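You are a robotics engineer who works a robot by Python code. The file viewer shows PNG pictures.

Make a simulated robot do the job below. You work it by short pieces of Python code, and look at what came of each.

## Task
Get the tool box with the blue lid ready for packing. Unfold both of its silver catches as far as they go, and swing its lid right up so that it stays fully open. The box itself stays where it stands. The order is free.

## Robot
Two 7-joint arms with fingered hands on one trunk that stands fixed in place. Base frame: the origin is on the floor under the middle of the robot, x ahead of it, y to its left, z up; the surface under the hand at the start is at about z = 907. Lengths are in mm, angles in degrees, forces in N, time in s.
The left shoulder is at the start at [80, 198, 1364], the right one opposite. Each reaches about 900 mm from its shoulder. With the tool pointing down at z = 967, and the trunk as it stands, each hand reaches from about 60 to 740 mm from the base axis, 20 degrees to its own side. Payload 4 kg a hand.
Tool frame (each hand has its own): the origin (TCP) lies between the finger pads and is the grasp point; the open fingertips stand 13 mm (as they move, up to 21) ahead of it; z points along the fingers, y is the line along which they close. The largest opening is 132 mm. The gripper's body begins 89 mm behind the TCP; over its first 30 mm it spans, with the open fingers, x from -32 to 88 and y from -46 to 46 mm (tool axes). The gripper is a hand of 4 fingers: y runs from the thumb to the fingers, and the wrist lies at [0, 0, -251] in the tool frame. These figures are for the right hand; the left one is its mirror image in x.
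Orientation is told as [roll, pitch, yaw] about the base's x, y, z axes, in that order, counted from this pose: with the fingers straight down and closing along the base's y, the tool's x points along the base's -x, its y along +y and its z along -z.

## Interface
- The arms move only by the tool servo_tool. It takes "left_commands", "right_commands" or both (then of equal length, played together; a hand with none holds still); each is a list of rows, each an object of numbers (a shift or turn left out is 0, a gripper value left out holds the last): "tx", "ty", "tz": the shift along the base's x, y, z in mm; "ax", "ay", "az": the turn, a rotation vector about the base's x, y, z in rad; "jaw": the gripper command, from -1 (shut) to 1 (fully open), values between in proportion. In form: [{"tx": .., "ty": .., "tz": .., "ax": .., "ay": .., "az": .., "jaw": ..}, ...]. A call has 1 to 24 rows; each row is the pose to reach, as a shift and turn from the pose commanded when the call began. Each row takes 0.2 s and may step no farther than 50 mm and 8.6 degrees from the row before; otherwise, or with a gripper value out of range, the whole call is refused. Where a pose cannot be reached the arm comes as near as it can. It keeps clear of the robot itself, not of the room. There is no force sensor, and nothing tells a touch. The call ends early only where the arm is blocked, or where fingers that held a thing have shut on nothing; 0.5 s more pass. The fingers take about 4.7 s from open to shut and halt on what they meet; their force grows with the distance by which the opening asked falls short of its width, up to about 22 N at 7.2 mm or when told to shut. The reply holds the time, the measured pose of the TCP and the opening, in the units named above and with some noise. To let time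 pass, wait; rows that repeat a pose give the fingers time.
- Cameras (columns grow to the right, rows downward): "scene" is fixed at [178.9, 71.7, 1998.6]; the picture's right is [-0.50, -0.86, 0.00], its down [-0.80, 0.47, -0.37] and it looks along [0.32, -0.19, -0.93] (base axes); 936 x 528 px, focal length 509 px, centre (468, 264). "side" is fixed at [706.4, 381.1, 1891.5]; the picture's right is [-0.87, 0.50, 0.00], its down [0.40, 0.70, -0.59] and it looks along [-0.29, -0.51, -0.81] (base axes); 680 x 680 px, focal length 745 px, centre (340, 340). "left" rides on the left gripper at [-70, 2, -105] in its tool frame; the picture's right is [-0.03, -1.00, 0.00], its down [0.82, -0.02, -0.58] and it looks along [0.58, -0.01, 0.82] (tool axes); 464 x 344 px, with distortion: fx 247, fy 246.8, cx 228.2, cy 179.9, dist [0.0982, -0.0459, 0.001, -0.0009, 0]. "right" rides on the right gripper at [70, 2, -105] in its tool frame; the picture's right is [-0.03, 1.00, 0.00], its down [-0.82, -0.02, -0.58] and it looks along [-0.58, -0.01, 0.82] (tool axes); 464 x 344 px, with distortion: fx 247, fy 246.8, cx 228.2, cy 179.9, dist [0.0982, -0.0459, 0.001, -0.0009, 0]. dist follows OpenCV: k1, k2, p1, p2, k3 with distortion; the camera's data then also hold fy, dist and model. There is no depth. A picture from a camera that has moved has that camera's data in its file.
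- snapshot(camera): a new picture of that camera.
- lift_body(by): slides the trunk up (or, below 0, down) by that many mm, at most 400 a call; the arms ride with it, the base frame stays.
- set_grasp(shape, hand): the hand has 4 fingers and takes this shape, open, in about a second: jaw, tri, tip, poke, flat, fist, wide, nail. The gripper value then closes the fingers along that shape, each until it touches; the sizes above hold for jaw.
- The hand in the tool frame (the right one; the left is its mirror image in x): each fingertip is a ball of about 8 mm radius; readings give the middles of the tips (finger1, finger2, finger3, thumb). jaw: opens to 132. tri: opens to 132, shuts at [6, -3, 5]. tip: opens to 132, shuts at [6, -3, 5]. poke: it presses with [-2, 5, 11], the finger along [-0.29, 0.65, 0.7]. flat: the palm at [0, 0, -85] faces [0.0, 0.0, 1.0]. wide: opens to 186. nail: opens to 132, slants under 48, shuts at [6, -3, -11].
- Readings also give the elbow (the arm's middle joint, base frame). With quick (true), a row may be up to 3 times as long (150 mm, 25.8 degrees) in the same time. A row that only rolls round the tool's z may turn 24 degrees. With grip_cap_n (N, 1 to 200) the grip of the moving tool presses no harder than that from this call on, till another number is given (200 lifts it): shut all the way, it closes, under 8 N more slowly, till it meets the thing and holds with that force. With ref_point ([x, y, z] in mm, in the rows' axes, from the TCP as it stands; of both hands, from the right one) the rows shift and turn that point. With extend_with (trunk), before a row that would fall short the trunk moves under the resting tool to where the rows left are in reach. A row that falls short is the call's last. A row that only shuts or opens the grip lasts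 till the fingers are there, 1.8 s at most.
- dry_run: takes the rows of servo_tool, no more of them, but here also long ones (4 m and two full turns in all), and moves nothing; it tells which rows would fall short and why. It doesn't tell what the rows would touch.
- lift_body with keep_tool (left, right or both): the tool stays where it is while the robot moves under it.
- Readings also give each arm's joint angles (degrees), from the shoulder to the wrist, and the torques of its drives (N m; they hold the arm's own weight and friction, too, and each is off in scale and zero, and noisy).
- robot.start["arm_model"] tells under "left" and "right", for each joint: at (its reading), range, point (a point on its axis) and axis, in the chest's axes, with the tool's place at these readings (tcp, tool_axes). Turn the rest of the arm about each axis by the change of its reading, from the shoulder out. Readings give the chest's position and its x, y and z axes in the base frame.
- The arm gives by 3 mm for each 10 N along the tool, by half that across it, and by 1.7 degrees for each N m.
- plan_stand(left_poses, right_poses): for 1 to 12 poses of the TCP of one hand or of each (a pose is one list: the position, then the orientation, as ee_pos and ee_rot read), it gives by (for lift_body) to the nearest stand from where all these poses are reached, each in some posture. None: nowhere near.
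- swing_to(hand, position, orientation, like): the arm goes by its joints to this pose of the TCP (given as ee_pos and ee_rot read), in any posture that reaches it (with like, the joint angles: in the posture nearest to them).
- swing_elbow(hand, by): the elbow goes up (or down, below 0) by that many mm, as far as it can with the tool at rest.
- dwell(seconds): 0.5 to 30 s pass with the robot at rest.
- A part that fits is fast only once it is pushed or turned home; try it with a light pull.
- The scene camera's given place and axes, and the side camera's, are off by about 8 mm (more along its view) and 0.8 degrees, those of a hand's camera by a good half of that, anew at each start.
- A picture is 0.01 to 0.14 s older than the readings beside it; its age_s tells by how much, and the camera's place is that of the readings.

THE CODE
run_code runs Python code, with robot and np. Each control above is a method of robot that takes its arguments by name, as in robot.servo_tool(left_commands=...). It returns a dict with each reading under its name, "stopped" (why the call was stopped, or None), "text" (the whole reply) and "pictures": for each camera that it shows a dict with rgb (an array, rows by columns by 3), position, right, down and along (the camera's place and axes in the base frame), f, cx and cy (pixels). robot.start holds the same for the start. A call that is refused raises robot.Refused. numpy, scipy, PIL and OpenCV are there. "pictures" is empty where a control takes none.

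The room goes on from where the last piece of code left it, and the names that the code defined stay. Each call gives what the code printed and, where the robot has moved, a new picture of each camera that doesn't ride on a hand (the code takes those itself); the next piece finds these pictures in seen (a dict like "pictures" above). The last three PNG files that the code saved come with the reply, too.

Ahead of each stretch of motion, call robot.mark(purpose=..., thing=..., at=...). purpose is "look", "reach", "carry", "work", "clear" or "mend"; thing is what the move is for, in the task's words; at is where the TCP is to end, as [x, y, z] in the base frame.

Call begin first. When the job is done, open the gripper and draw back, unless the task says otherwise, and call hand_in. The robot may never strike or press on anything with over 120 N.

Request:
begin()

```text
The code runs in /workdir/runs/start0.
time_s: 0.0
left_ee_pos: [681.5, 197.6, 1102.1]
left_ee_rot: [0.1, 0.1, 0.0]
left_width: 132.0
left_shape: jaw
left_fingertips: [[-18.8, 74.0, 4.9], [18.1, 74.1, 5.3], [18.0, -73.9, 4.9], [-18.2, -73.6, 5.2]]
left_joint angles: [0.0, 56.7, 12.5, 48.7, 107.3, 162.3, -162.7]
left_joint torques: [-0.61, 23.06, 9.38, 2.89, -0.3, 0.2, -0.03]
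left_elbow: [389.1, 198.1, 1244.0]
right_ee_pos: [681.9, -196.5, 1104.2]
right_ee_rot: [0.0, 0.0, 0.1]
right_width: 132.0
right_shape: jaw
right_fingertips: [[18.2, 73.6, 4.1], [-17.8, 73.6, 5.0], [-17.7, -74.4, 4.6], [18.4, -73.7, 5.1]]
right_joint angles: [0.0, 54.2, 19.5, 43.0, 111.3, 158.0, 21.3]
right_joint torques: [-0.55, 21.93, 12.58, 6.15, -0.01, -0.02, -0.02]
right_elbow: [387.9, -196.1, 1251.3]
trunk travel left (down, up): [-773.0, 67.0]
chest position: [6.3, 0.5, 1363.4]
chest axes: [[1.0, 0.0, -0.0041], [0.0, 1.0, 0.0], [0.0041, 0.0, 1.0]]
at 0 s; pictures: scene, side
```

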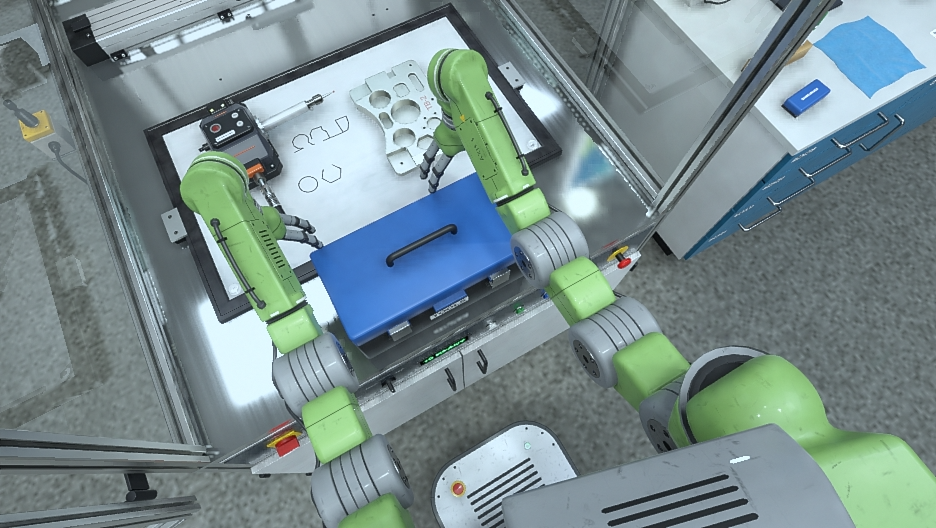

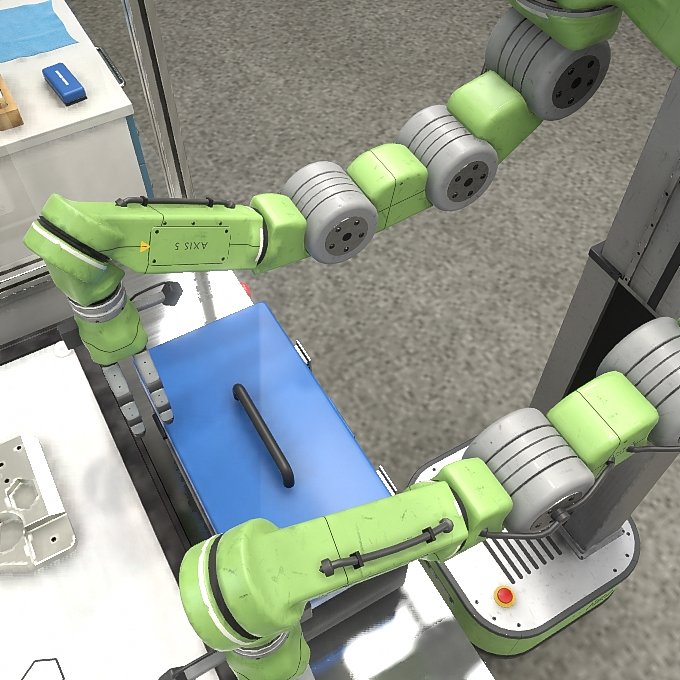

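```python
from PIL import Image
import json
S=robot.start
print(S.keys())
for k,v in S['pictures'].items():
    print(k,{a:b for a,b in v.items() if a!='rgb'})
print(S['arm_model'])
def crop(p,box,s,name):
    im=Image.fromarray(p['rgb']).crop(box); im=im.resize((im.width*s,im.height*s),Image.LANCZOS); im.save(name)
crop(S['pictures']['scene'],(290,150,570,400),4,'a.png')
crop(S['pictures']['side'],(130,280,450,660),3,'b.png')
l=robot.snapshot(camera='left'); r=robot.snapshot(camera='right')
print(l.keys())
im=Image.fromarray(np.hstack([l['pictures']['left']['rgb'],r['pictures']['right']['rgb']])); im.resize((im.width*2,im.height*2),Image.LANCZOS).save('c.png')
```

```text
dict_keys(['stopped', 'text', 'time_s', 'left_ee_pos', 'left_ee_rot', 'left_width', 'left_shape', 'left_fingertips', 'left_joint angles', 'left_joint torques', 'left_elbow', 'right_ee_pos', 'right_ee_rot', 'right_width', 'right_shape', 'right_fingertips', 'right_joint angles', 'right_joint torques', 'right_elbow', 'trunk travel left (down, up)', 'chest position', 'chest axes', 'pictures', 'arm_model'])
scene {'position': array([ 178.9,   71.7, 1998.6]), 'right': array([-0.503 , -0.8643,  0.    ]), 'down': array([-0.8024,  0.467 , -0.3715]), 'along': array([ 0.3211, -0.1869, -0.9284]), 'f': 508.6, 'cx': 468.0, 'cy': 264.0, 'age_s': 0.034}
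right {'position': array([ 612.7, -195.5, 1207.7]), 'right': array([ 2.550e-02,  9.997e-01, -2.000e-04]), 'down': array([ 0.8161, -0.0207,  0.5776]), 'along': array([ 0.5774, -0.0149, -0.8163]), 'f': 247.0, 'cx': 228.2, 'cy': 179.9, 'fy': 246.8, 'dist': array([ 0.0982, -0.0459,  0.001 , -0.0009,  0.    ]), 'model': 'radial', 'age_s': 0.023}
left {'position': array([ 750.3,  199.2, 1207. ]), 'right': array([ 2.360e-02, -9.997e-01,  1.000e-04]), 'down': array([-0.8165, -0.0193,  0.577 ]), 'along': array([-0.5768, -0.0136, -0.8167]), 'f': 247.0, 'cx': 228.2, 'cy': 179.9, 'fy': 246.8, 'dist': array([ 0.0982, -0.0459,  0.001 , -0.0009,  0.    ]), 'model': 'radial', 'age_s': 0.046}
side {'position': array([ 706.4,  381.1, 1891.5]), 'right': array([-0.8673,  0.4977,  0.    ]), 'down': array([ 0.4034,  0.7029, -0.5859]), 'along': array([-0.2916, -0.5081, -0.8104]), 'f': 744.8, 'cx': 340.0, 'cy': 340.0, 'age_s': 0.017}
{'left': {'at': [-0.01, 56.68, 12.5, 48.68, 107.3, 162.31, -162.7], 'range': [[-107.0, 107.0], [-66.0, 124.0], [-26.0, 95.0], [2.0, 147.0], [-164.0, 164.0], [-164.0, 164.0], [-172.0, 172.0]], 'point': [[74.0, 197.6, 100.5], [74.4, 197.6, 0.4], [215.1, 197.5, -91.2], [385.0, 197.5, -116.5], [488.1, 197.5, -102.3], [671.1, 197.5, -4.6], [671.7, 197.5, -74.6]], 'axis': [[-0.0041, 0.0, 1.0], [-0.0001, -1.0, 0.0], [-0.0001, -1.0, 0.0], [-0.0001, -1.0, 0.0], [-0.8821, 0.0001, -0.471], [-0.8306, 0.2576, 0.4937], [-0.0077, 0.0003, 1.0]], 'slides': [False, False, False, False, False, False, False], 'tcp': [673.1, 197.4, -256.0], 'tool_axes': [[-1.0, -0.0001, -0.0077], [-0.0001, 1.0, -0.0003], [0.0077, -0.0003, -1.0]]}, 'right': {'at': [0.0, 54.19, 19.47, 42.98, 111.3, 157.96, 21.31], 'range': [[-107.0, 107.0], [-66.0, 124.0], [-26.0, 95.0], [2.0, 147.0], [-164.0, 164.0], [-164.0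, 164.0], [-172.0, 172.0]], 'point': [[74.0, -197.5, 100.5], [74.4, -197.5, 0.5], [211.0, -197.5, -97.3], [382.3, -197.5, -109.2], [485.7, -197.5, -97.2], [670.8, -197.5, -3.5], [671.4, -197.4, -73.5]], 'axis': [[0.0041, 0.0, -1.0], [0.0001, -1.0, 0.0], [0.0001, -1.0, 0.0], [0.0001, -1.0, 0.0], [0.892, 0.0001, 0.452], [0.8108, 0.3147, -0.4935], [0.008, 0.0004, -1.0]], 'slides': [False, False, False, False, False, False, False], 'tcp': [672.8, -197.4, -254.8], 'tool_axes': [[-1.0, 0.0003, -0.008], [0.0003, 1.0, 0.0004], [0.008, 0.0004, -1.0]]}}
dict_keys(['stopped', 'text', 'taken', 'pictures'])
at 0 s; pictures: a.png, b.png, c.png
```

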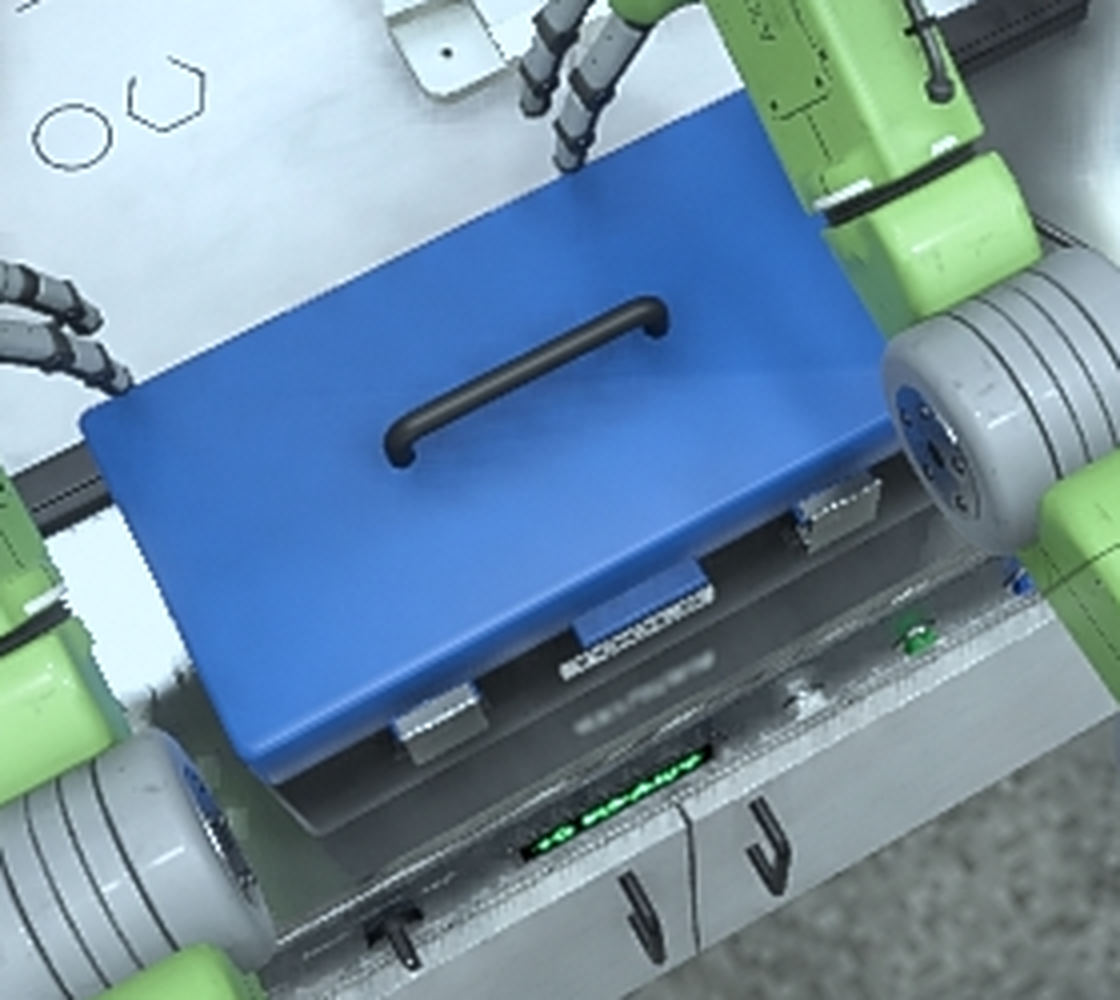

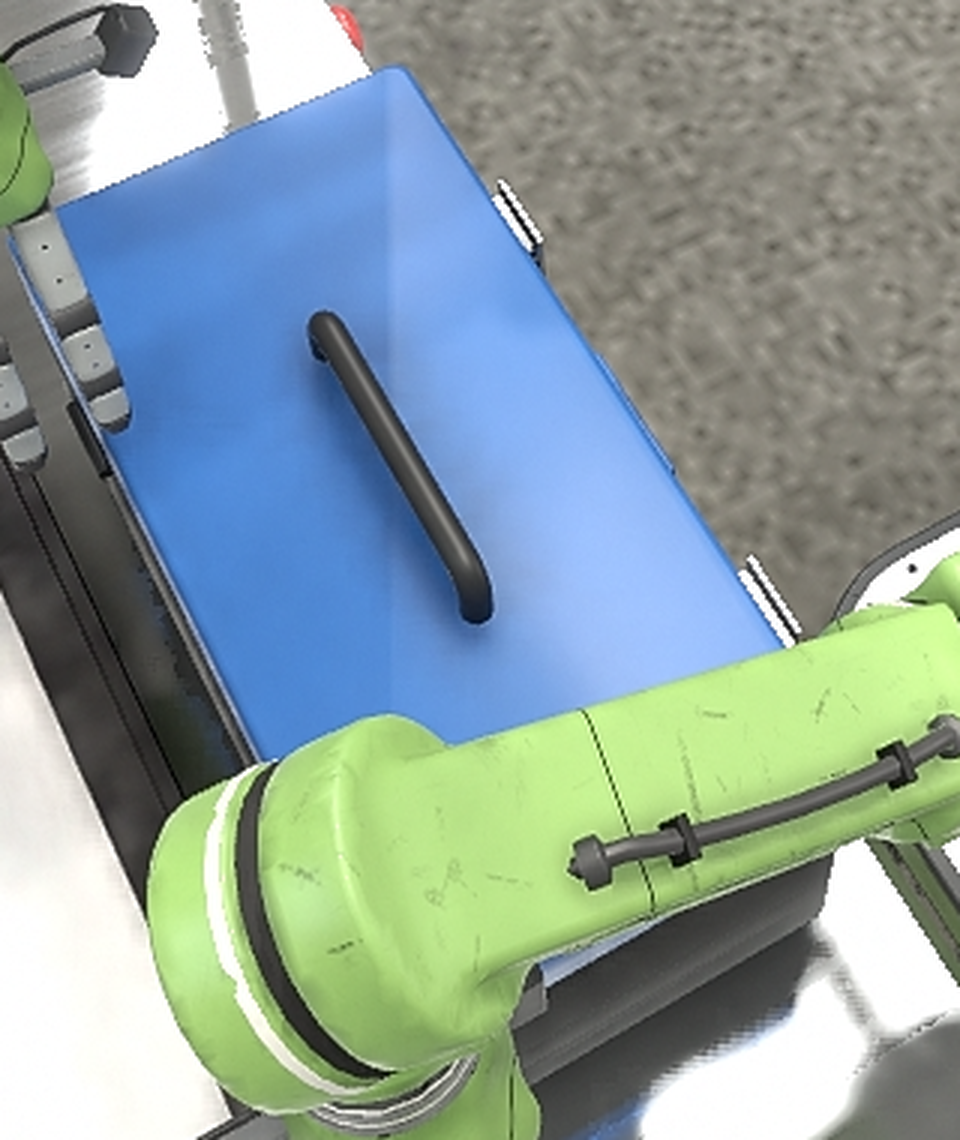

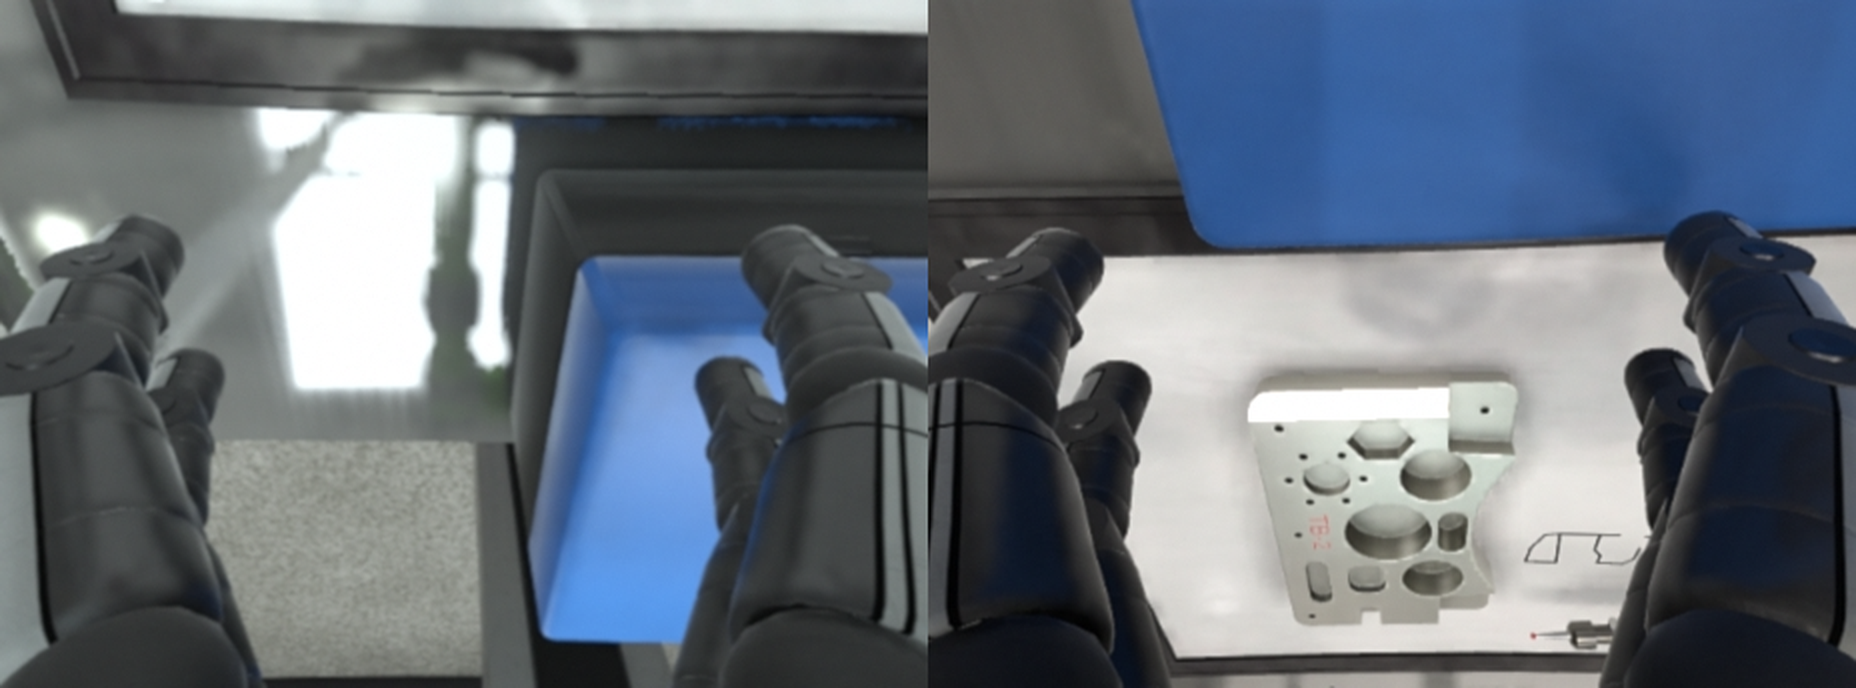

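```python
import cv2
def ray(p,u,v):
    if 'dist' in p:
        K=np.array([[p['f'],0,p['cx']],[0,p.get('fy',p['f']),p['cy']],[0,0,1.]])
        x,y=cv2.undistortPoints(np.array([[[u,v]]],float),K,np.array(p['dist']))[0,0]
    else:
        x,y=(u-p['cx'])/p['f'],(v-p['cy'])/p['f']
    d=np.array(p['along'])+x*np.array(p['right'])+y*np.array(p['down'])
    return np.array(p['position'],float),d/np.linalg.norm(d)
def onz(p,u,v,z):
    o,d=ray(p,u,v); return o+d*(z-o[2])/d[2]
def tri(*obs):
    A=np.zeros((3,3));b=np.zeros(3);rs=[ray(*o) for o in obs]
    for o,d in rs:
        M=np.eye(3)-np.outer(d,d);A+=M;b+=M@o
    X=np.linalg.solve(A,b)
    return X.round(1),[round(float(np.linalg.norm(np.cross(X-o,d))),1) for o,d in rs]
def proj(p,X):
    d=np.array(X,float)-p['position']; c=np.array([d@p['right'],d@p['down'],d@p['along']])
    if 'dist' in p:
        K=np.array([[p['f'],0,p['cx']],[0,p.get('fy',p['f']),p['cy']],[0,0,1.]])
        return cv2.projectPoints(c[None],np.zeros(3),np.zeros(3),K,np.array(p['dist']))[0][0,0]
    return np.array([p['cx']+p['f']*c[0]/c[2],p['cy']+p['f']*c[1]/c[2]])
sc=S['pictures']['scene'];sd=S['pictures']['side'];L0=l['pictures']['left'];R0=r['pictures']['right']
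A=lambda x,y:(sc,290+x/4-.5,150+y/4-.5)
B=lambda x,y:(sd,130+x/3-.5,280+y/3-.5)
CL=lambda x,y:(L0,x/2-.5,y/2-.5)
CR=lambda x,y:(R0,(x-928)/2-.5,y/2-.5)
print('handle L base',tri(A(403,457),B(477,612)))
print('handle R base',tri(A(657,327),B(323,350)))
print('handle L top',tri(A(398,438),B(473,580)))
print('handle R top',tri(A(652,310),B(323,325)))
print('back left top',tri(A(85,415),CL(612,330)))
print('front left top',tri(A(250,757),CL(545,638)))
print('back right top',tri(B(5,228),CR(1205,245)))
print('R catch right top',tri(A(880,481),B(503,180)))
print('R catch left top',tri(A(805,519),B(543,242)))
print('L catch right top',tri(A(478,696),B(752,556)))
print('L catch left top',tri(A(402,738),B(802,630)))
print('fingertips', [proj(sc,np.array(S['right_ee_pos'])+np.array(t)*[-1,1,-1]) for t in S['right_fingertips']],A(570,158)[1:],A(535,103)[1:])
print('fingertips', [proj(sc,np.array(S['left_ee_pos'])+np.array(t)*[-1,1,-1]) for t in S['left_fingertips']],A(120,381)[1:],A(92,320)[1:])
print('fingertips', [proj(sd,np.array(S['right_ee_pos'])+np.array(t)*[-1,1,-1]) for t in S['right_fingertips']],B(113,415)[1:],B(28,452)[1:])
# average several frames
def avg(cam,n=8):
    ps=[robot.snapshot(camera=cam)['pictures'][cam] for _ in range(n)]
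    p=dict(ps[-1]); p['rgb']=np.mean([q['rgb'].astype(float) for q in ps],0).round().astype(np.uint8); return p
sc2=avg('scene');sd2=avg('side')
crop(sc2,(375,255,525,355),9,'a.png')
crop(sd2,(270,320,420,510),6,'b.png')
```

```text
handle L base (array([ 572.2,   19.6, 1077.9]), [3.0, 3.0])
handle R base (array([ 572.4, -122.9, 1074. ]), [2.9, 2.9])
handle L top (array([ 571.4,   18.4, 1103.2]), [2.6, 2.6])
handle R top (array([ 571.3, -119.9, 1097.6]), [3.3, 3.3])
back left top (array([ 671.8,  145.9, 1076.2]), [3.9, 3.9])
front left top (array([ 478.2,  146.3, 1072.9]), [0.3, 0.3])
back right top (array([ 666.5, -247.8, 1073.9]), [0.3, 0.3])
R catch right top (array([ 454.4, -183.8, 1044.1]), [2.9, 2.9])
R catch left top (array([ 455.6, -140.7, 1047.3]), [2.0, 2.0])
L catch right top (array([ 456.5,   42.3, 1049.5]), [2.2, 2.2])
L catch left top (array([ 456.5,   82.3, 1051.7]), [1.2, 1.2])
fingertips [array([430.50124567, 191.59665474]), array([422.08134964, 178.47891187]), array([484.3179309 , 147.65305744]), array([492.95750902, 160.62789898])] (432.0, 189.0) (423.25, 175.25)
fingertips [array([239.17009462, 269.18217391]), array([246.25114234, 285.10998809]), array([318.59059548, 248.63509943]), array([310.92632462, 234.09317283])] (319.5, 244.75) (312.5, 229.5)
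fingertips [array([164.98486441, 415.46723272]), array([137.25029445, 428.73908381]), array([ 96.62512093, 342.24603429]), array([123.16015016, 331.81028881])] (167.16666666666666, 417.83333333333337) (138.83333333333334, 430.16666666666663)
at 0 s; pictures: a.png, b.png
```

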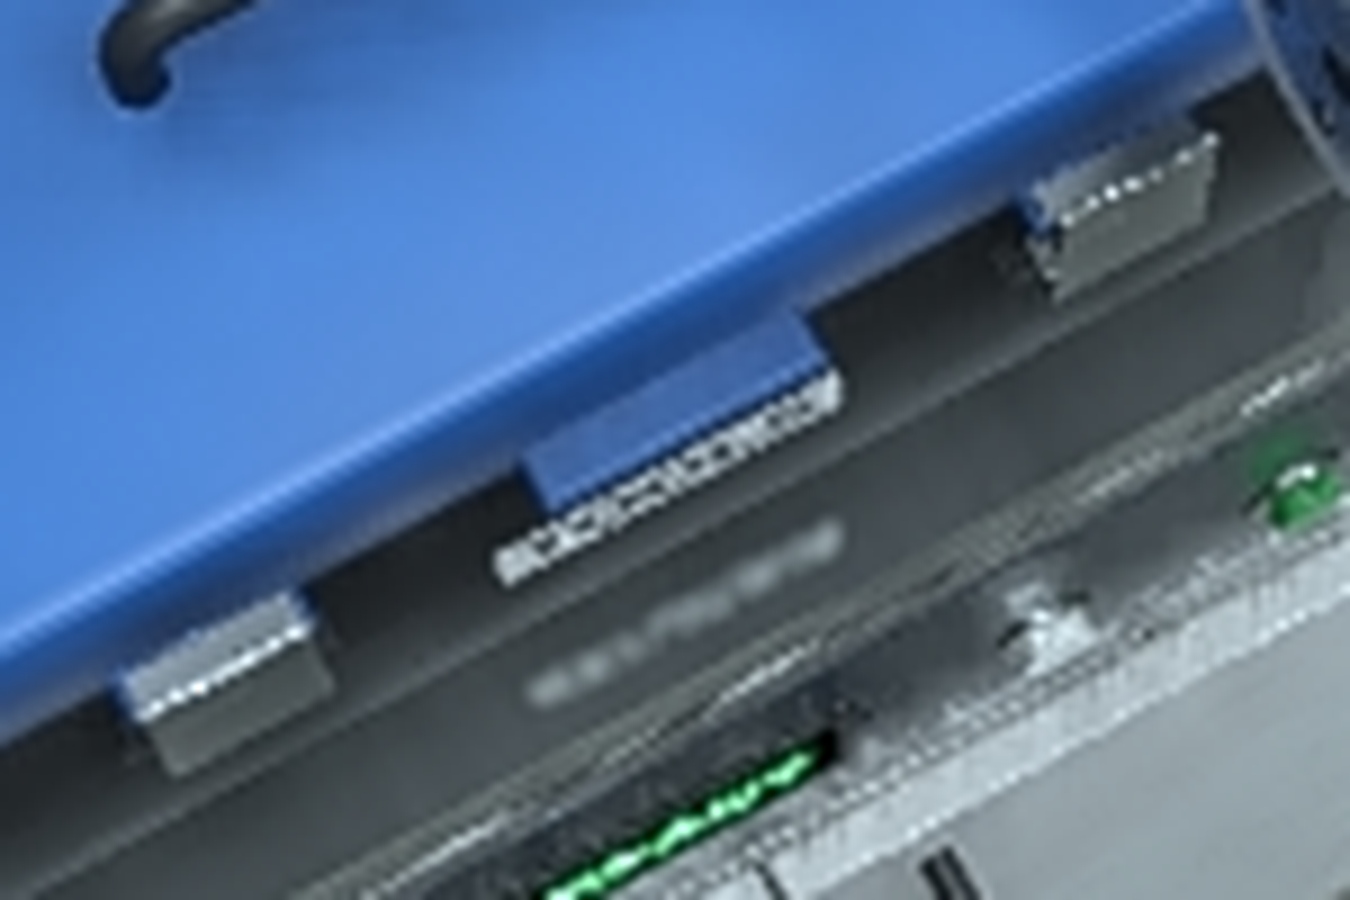

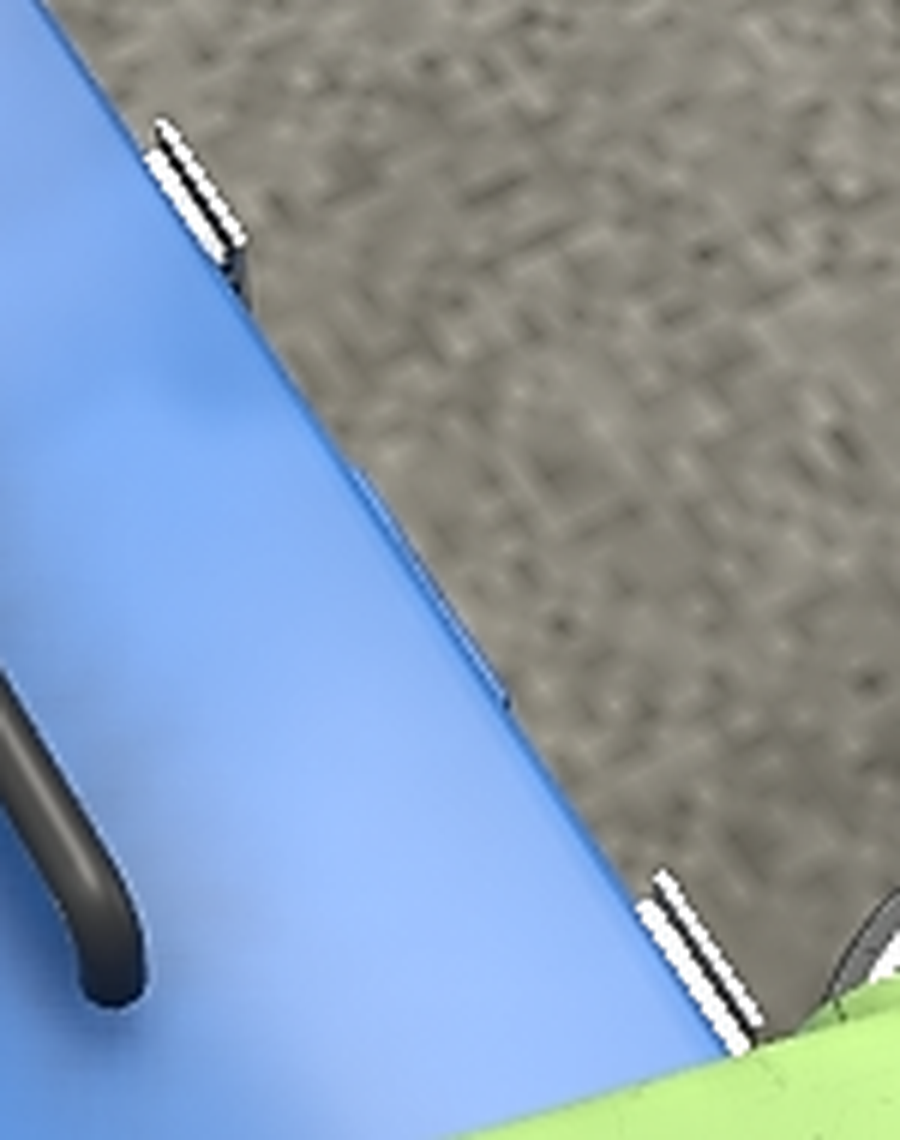

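```python
from scipy.spatial.transform import Rotation as Rot, Slerp
from scipy.interpolate import CubicSpline, PchipInterpolator
def onx(p,u,v,x):
    o,d=ray(p,u,v); return (o+d*(x-o[0])/d[0]).round(1)
def ony(p,u,v,y):
    o,d=ray(p,u,v); return (o+d*(y-o[1])/d[1]).round(1)
A9=lambda x,y:(sc,375+x/9-.5,255+y/9-.5)
B6=lambda x,y:(sd,270+x/6-.5,320+y/6-.5)
print('plate bottom',onx(*A9(175,778),455),onx(*A9(335,692),455),onx(*A9(1057,300),455),onx(*A9(1205,222),455))
print('lip',tri(A9(550,512),B6(508,700)),tri(A9(832,365),B6(358,465)))
print('lip root',onz(*A9(522,458),1036),onz(*A9(795,312),1036))
print('box bottom edge',onz(*A9(30,895),907),onz(*A9(700,535),907),onz(*A9(1300,210),907))
print('table edge',onz(*A9(700,700),907),onz(*A9(1300,385),907))
print('green button',onz(*A9(1300,490),880))
RB=np.diag([-1.,1,-1])
def Rfrom(e): return Rot.from_euler('xyz',e,degrees=True).as_matrix()@RB
def Eof(R): return Rot.from_matrix(R@RB).as_euler('xyz',degrees=True)
def RH(a,yaw=90): return (Rot.from_euler('y',-a,degrees=True)*Rot.from_euler('z',yaw,degrees=True)).as_matrix()@RB
cmd={'p':np.array([682.0,-197.0,1103.5]),'R':RB.copy()}
def rows_of(poses):
    out=[]
    for p,R,w in poses:
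        d=np.array(p)-cmd['p']; rv=Rot.from_matrix(R@cmd['R'].T).as_rotvec()
        row=dict(tx=float(d[0]),ty=float(d[1]),tz=float(d[2]),ax=float(rv[0]),ay=float(rv[1]),az=float(rv[2]))
        if w is not None: row['jaw']=float(np.clip(w/66-1,-1,1))
        out.append(row)
    return out
for yaw in (90,-90):
    P=[([560,-197,1150],RH(12,yaw/2),None),([420,-195,1095],RH(30,yaw),None),([445,-162,1040],RH(30,yaw),None),([385,-162,990],RH(30,yaw),None),([410,-162,950],RH(30,yaw),None),
       ([400,-100,1070],RH(30,yaw),None),([445,62,1040],RH(30,yaw),None),([385,62,990],RH(30,yaw),None),([410,62,950],RH(30,yaw),None),([400,0,1050],RH(50,yaw),None),([460,-50,1033],RH(65,yaw),None),([520,-50,1183],RH(45,yaw),None),([670,-50,1245],RH(30,yaw),None),([730,-50,1238],RH(25,yaw),None)]
    print(robot.dry_run(right_commands=rows_of(P))['text'])
```

```text
plate bottom [ 455.    81.4 1002.6] [ 455.    41.7 1000.5] [ 455.  -146.9  993.5] [ 455.  -187.6  990.2]
lip (array([ 458.1,  -16.2, 1030.5]), [1.1, 1.1]) (array([ 456.6,  -86.6, 1027.9]), [1.7, 1.7])
lip root [ 471.01551908  -17.23538573 1036.        ] [ 470.19170664  -85.90140259 1036.        ]
box bottom edge [473.59367474 125.41171681 907.        ] [470.61769764 -57.63690165 907.        ] [ 468.39321746 -231.61059938  907.        ]
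table edge [434.34993588 -37.08254723 907.        ] [ 428.92836722 -206.63194117  907.        ]
green button [ 411.42170652 -198.52148374  880.        ]
every row is in reach
right fingertips at the last pose, as now bent (base frame): [[662.0, -68.0, 1203.0], [662.0, -32.0, 1203.0], [796.0, -32.0, 1266.0], [796.0, -68.0, 1266.0]]
right hand would fall short: row 9, 10, 11, 12 (row 9: joint 7 at its end (1 is at the shoulder); short by 11.0 mm and 0.0 degrees; another posture of the arm reaches the last pose; with extend_with the robot looks for a place from which the rows are in reach)
right fingertips at the last pose, as now bent (base frame): [[796.0, -32.0, 1266.0], [796.0, -68.0, 1266.0], [662.0, -68.0, 1203.0], [662.0, -32.0, 1203.0]]
at 0 s; pictures: scene, side
```

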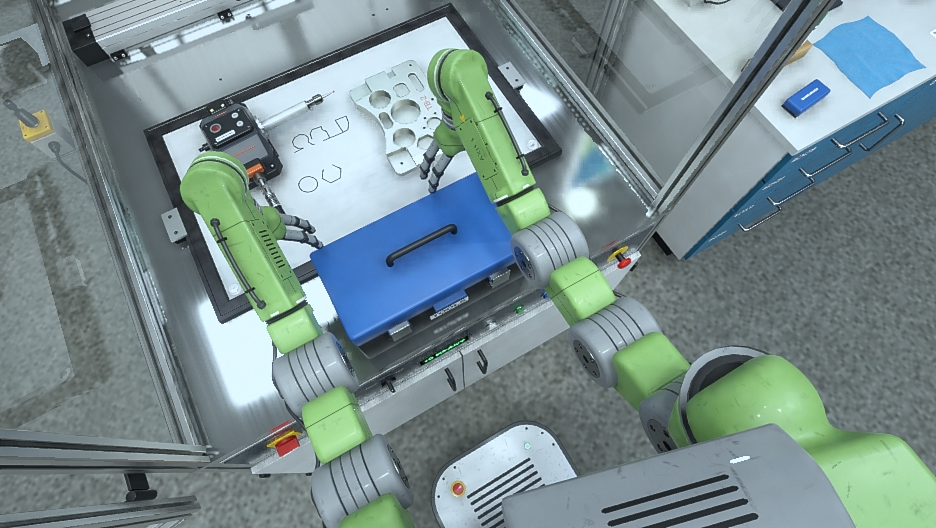

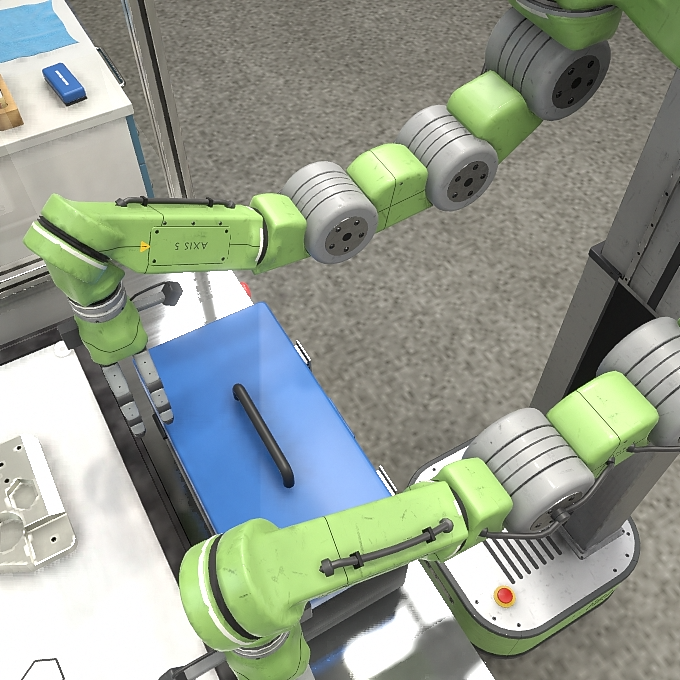

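```python
print('left wall base',onz(sc,205,450,907),onz(sc,160,330,907),onz(sc,105,170,907))
print('right wall base',onz(sc,648,210,907),onz(sc,580,100,907))
def show(r):
    for k in r:
        if k.startswith('right_') or k in('stopped','time_s','left_ee_pos','chest position'): print(k,r[k])
robot.mark(purpose='reach',thing='right silver catch',at=[420,-190,1090])
r=robot.set_grasp(shape='tip',hand='right'); show(r)
h=robot.snapshot(camera='right')['pictures']['right']; crop(h,(0,0,464,344),2,'a.png')
```

```text
left wall base [474.05063481 513.5879574  907.        ] [761.89687897 515.56548776 907.        ] [1230.71383895  508.04108666  907.        ]
right wall base [ 459.21276847 -594.30677184  907.        ] [ 812.13226277 -640.83692012  907.        ]
stopped None
time_s 0.9
left_ee_pos [681.7, 197.2, 1102.2]
right_ee_pos [682.4, -196.4, 1104.0]
right_ee_rot [0.0, 0.1, 0.1]
right_width 132.0
right_shape tip
right_fingertips [[18.2, 73.6, 4.1], [-17.8, 73.6, 5.0], [-17.7, -74.4, 4.6], [18.4, -73.7, 5.1]]
right_joint angles [0.0, 54.5, 19.0, 43.0, 111.5, 157.8, 21.5]
right_joint torques [-0.74, 22.22, 12.14, 6.26, -0.01, -0.03, -0.03]
right_elbow [387.3, -197.0, 1253.2]
chest position [6.3, 0.4, 1363.4]
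at 1 s; pictures: scene, side, a.png
```

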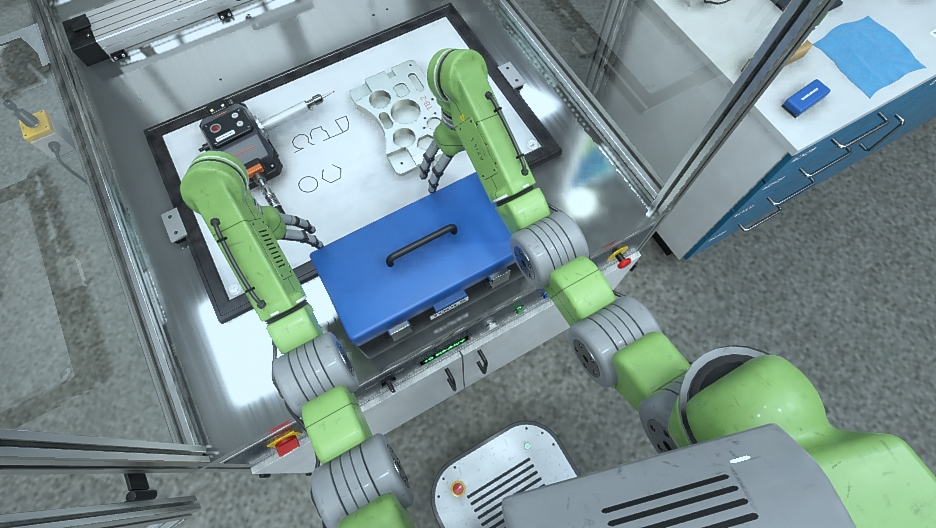

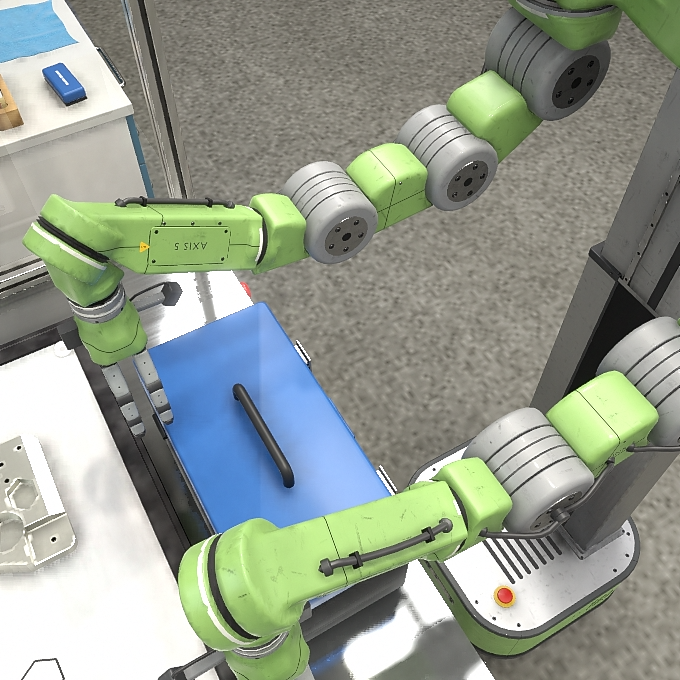

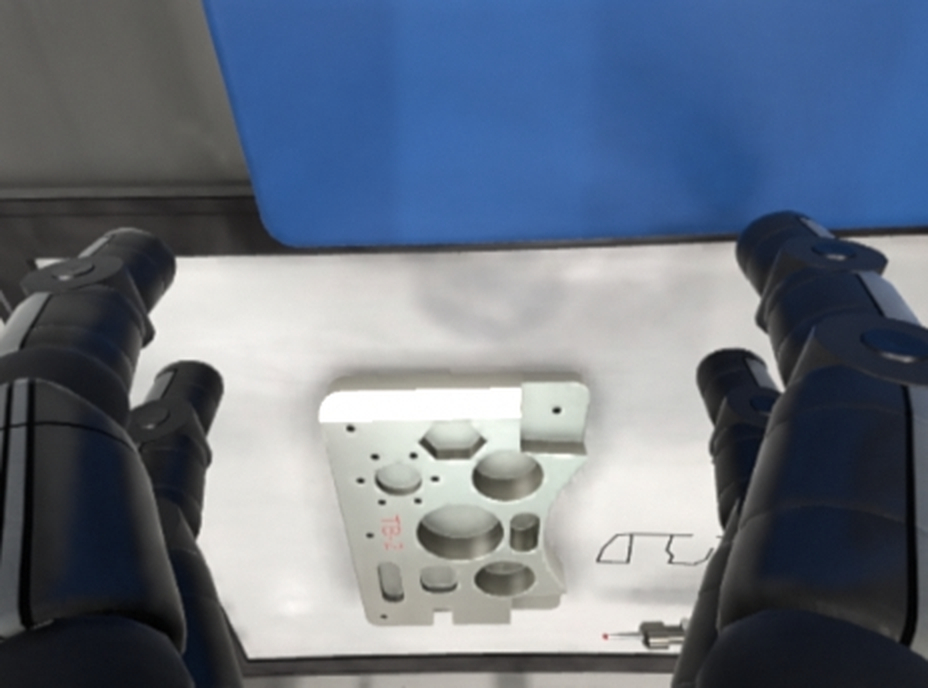

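```python
cmd['p']=np.array([682.1,-196.6,1104.0])
def ease(n): 
    t=np.arange(1,n+1)/n; return 0.5*t+0.5*(t*t*(3-2*t))
def go(poses,left=None,**kw):
    rows=rows_of(poses)
    r=robot.servo_tool(right_commands=rows,**({'left_commands':left} if left else {}),**kw)
    if r['stopped'] is None:
        cmd['p']=np.array(poses[-1][0],float);cmd['R']=poses[-1][1]
    else:
        print('STOPPED',r['text'])
    show(r)
    print('err',(np.array(r['right_ee_pos'])-cmd['p']).round(1),np.degrees(Rot.from_matrix(Rfrom(r['right_ee_rot'])@cmd['R'].T).as_rotvec()).round(2))
    print('tips',tips(r).round(1).tolist())
    return r
def tips(r): return np.array(r['right_ee_pos'])+np.array(r['right_fingertips'])@Rfrom(r['right_ee_rot']).T
p0=cmd['p'].copy();p1=np.array([415,-185,1090.])
P=[];Lr=[]
for s in ease(17):
    p=p0+(p1-p0)*s+np.array([0,0,50*np.sin(np.pi*s)])
    P.append((p,RH(30*s,90*s),40))
    Lr.append(dict(tx=float(-20*s),ty=float(100*s),tz=float(15*s)))
print(robot.dry_run(right_commands=rows_of(P),left_commands=Lr)['text'])
robot.mark(purpose='reach',thing='right silver catch',at=p1.tolist())
r=go(P,left=Lr); r1=r
h1=avg('right'); crop(h1,(0,0,464,344),3,'a.png')
```

```text
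every row is in reach
left fingertips at the last pose, as now bent (base frame): [[677.0, 371.0, 1114.0], [641.0, 371.0, 1114.0], [641.0, 223.0, 1114.0], [677.0, 223.0, 1114.0]]
right fingertips at the last pose, as now bent (base frame): [[350.0, -204.0, 1049.0], [350.0, -168.0, 1049.0], [479.0, -168.0, 1123.0], [479.0, -204.0, 1123.0]]
stopped None
time_s 5.8
left_ee_pos [659.2, 296.3, 1120.0]
right_ee_pos [412.0, -187.2, 1089.4]
right_ee_rot [-29.9, -0.1, 90.1]
right_width 40.2
right_shape tip
right_fingertips [[18.2, 27.2, 5.2], [-17.5, 27.7, 5.3], [-18.5, -28.0, 4.6], [18.4, -27.5, 5.2]]
right_joint angles [-2.9, -50.4, 72.8, 113.7, 128.6, 134.5, -47.9]
right_joint torques [-0.08, -2.42, 12.75, 4.44, 0.32, -1.15, 0.2]
right_elbow [48.8, -200.5, 1110.4]
chest position [2.5, 1.0, 1361.5]
err [-3.  -2.2 -0.6] [0.1 0.1 0.1]
tips [[391.0, -205.4, 1071.3], [390.6, -169.7, 1071.0], [438.5, -168.7, 1099.4], [438.5, -205.6, 1098.6]]
at 6 s; pictures: scene, side, a.png
```

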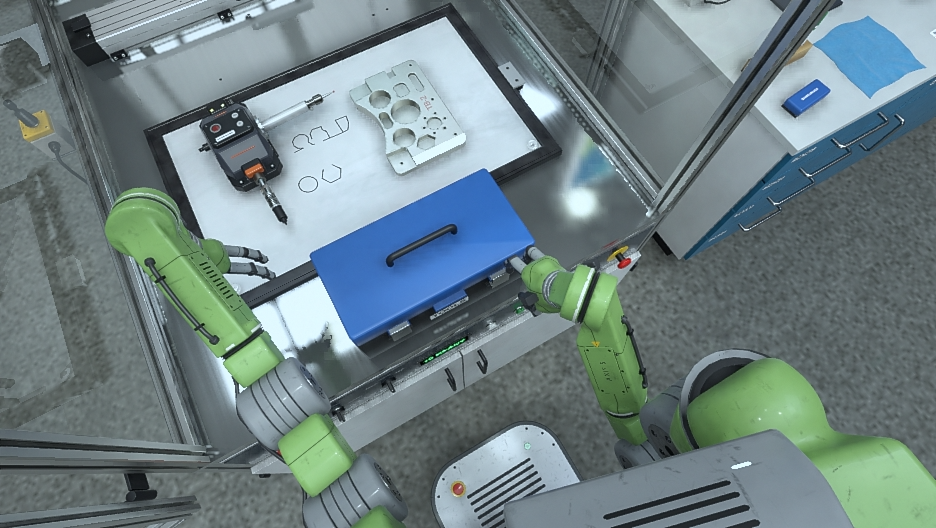

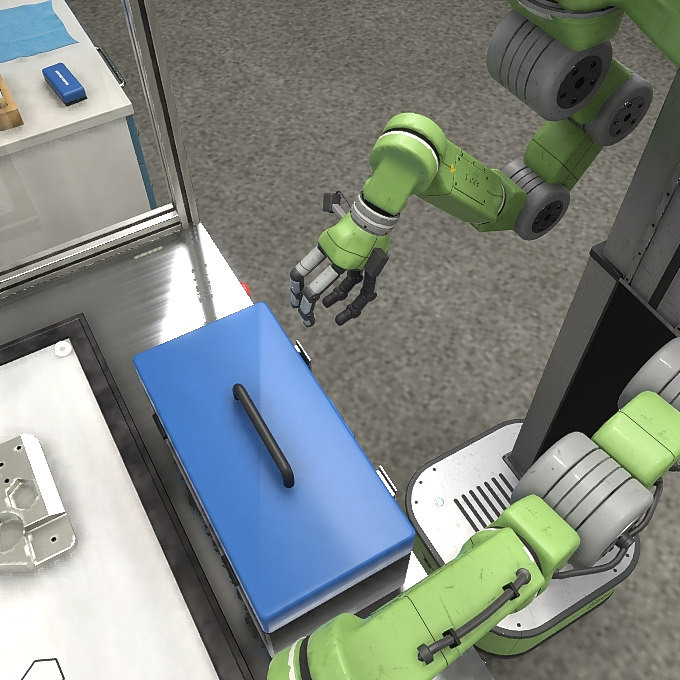

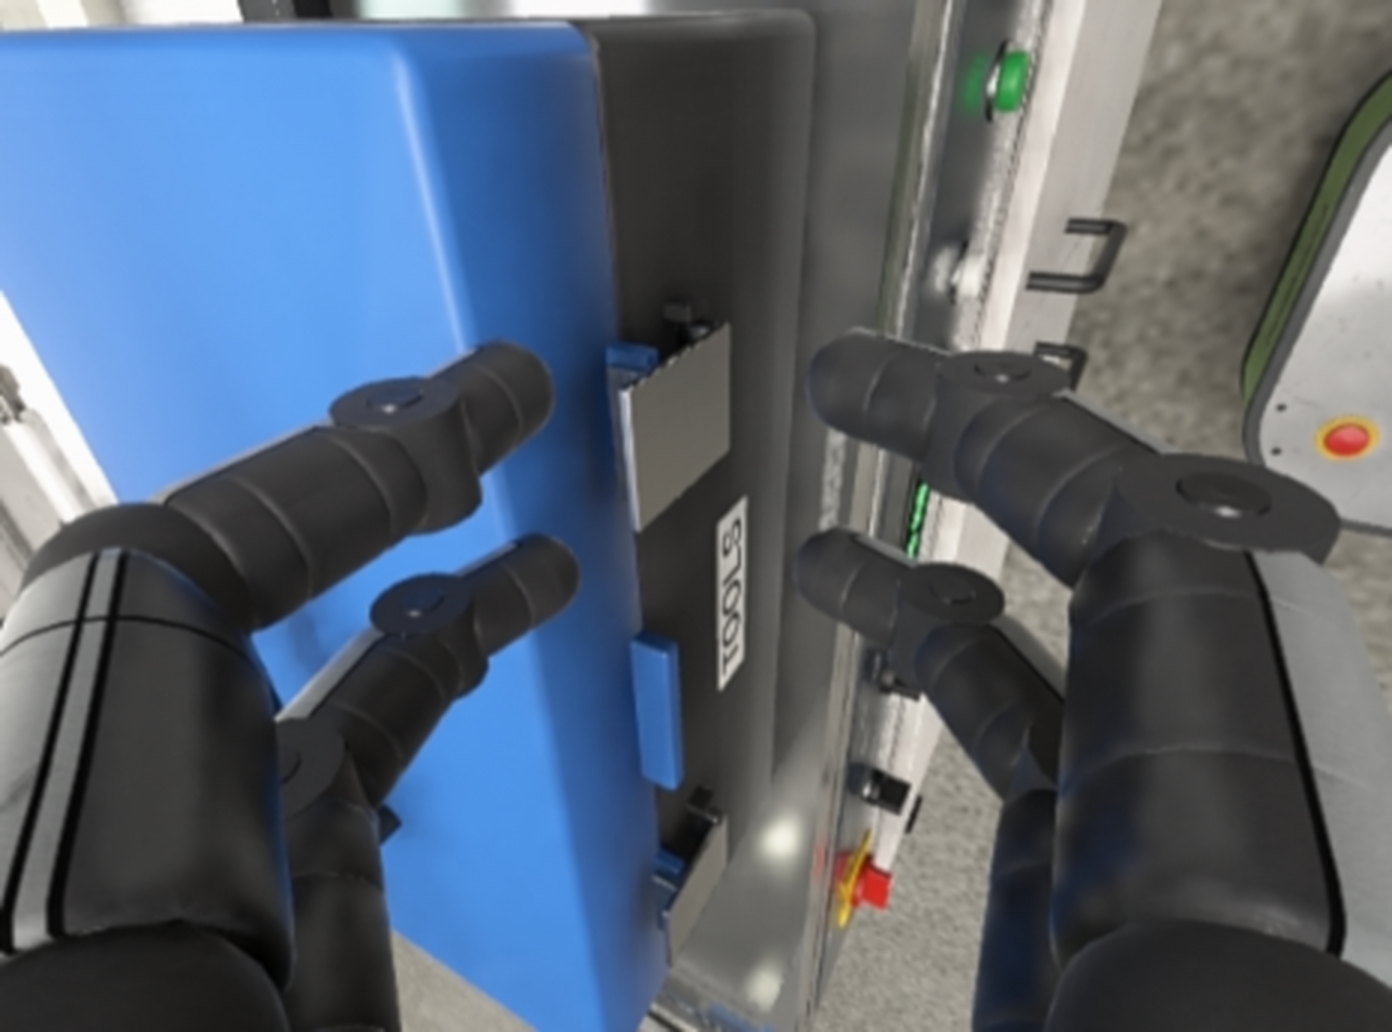

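```python
sc3=avg('scene');sd3=avg('side')
def gam(p,g):
    q=dict(p);q['rgb']=(255*(p['rgb']/255.)**g).astype(np.uint8);return q
a=Image.fromarray(gam(h1,.7)['rgb']).crop((185,90,265,190)).resize((800,1000),Image.BICUBIC)
b=Image.fromarray(gam(h1,.7)['rgb']).crop((190,235,270,335)).resize((800,1000),Image.BICUBIC)
Image.fromarray(np.hstack([a,b])).save('a.png')
crop(gam(sd3,.8),(260,210,410,380),7,'b.png')
crop(sd3,(120,280,440,680),3,'c.png')
```

```text
at 6 s; pictures: a.png, b.png, c.png
```

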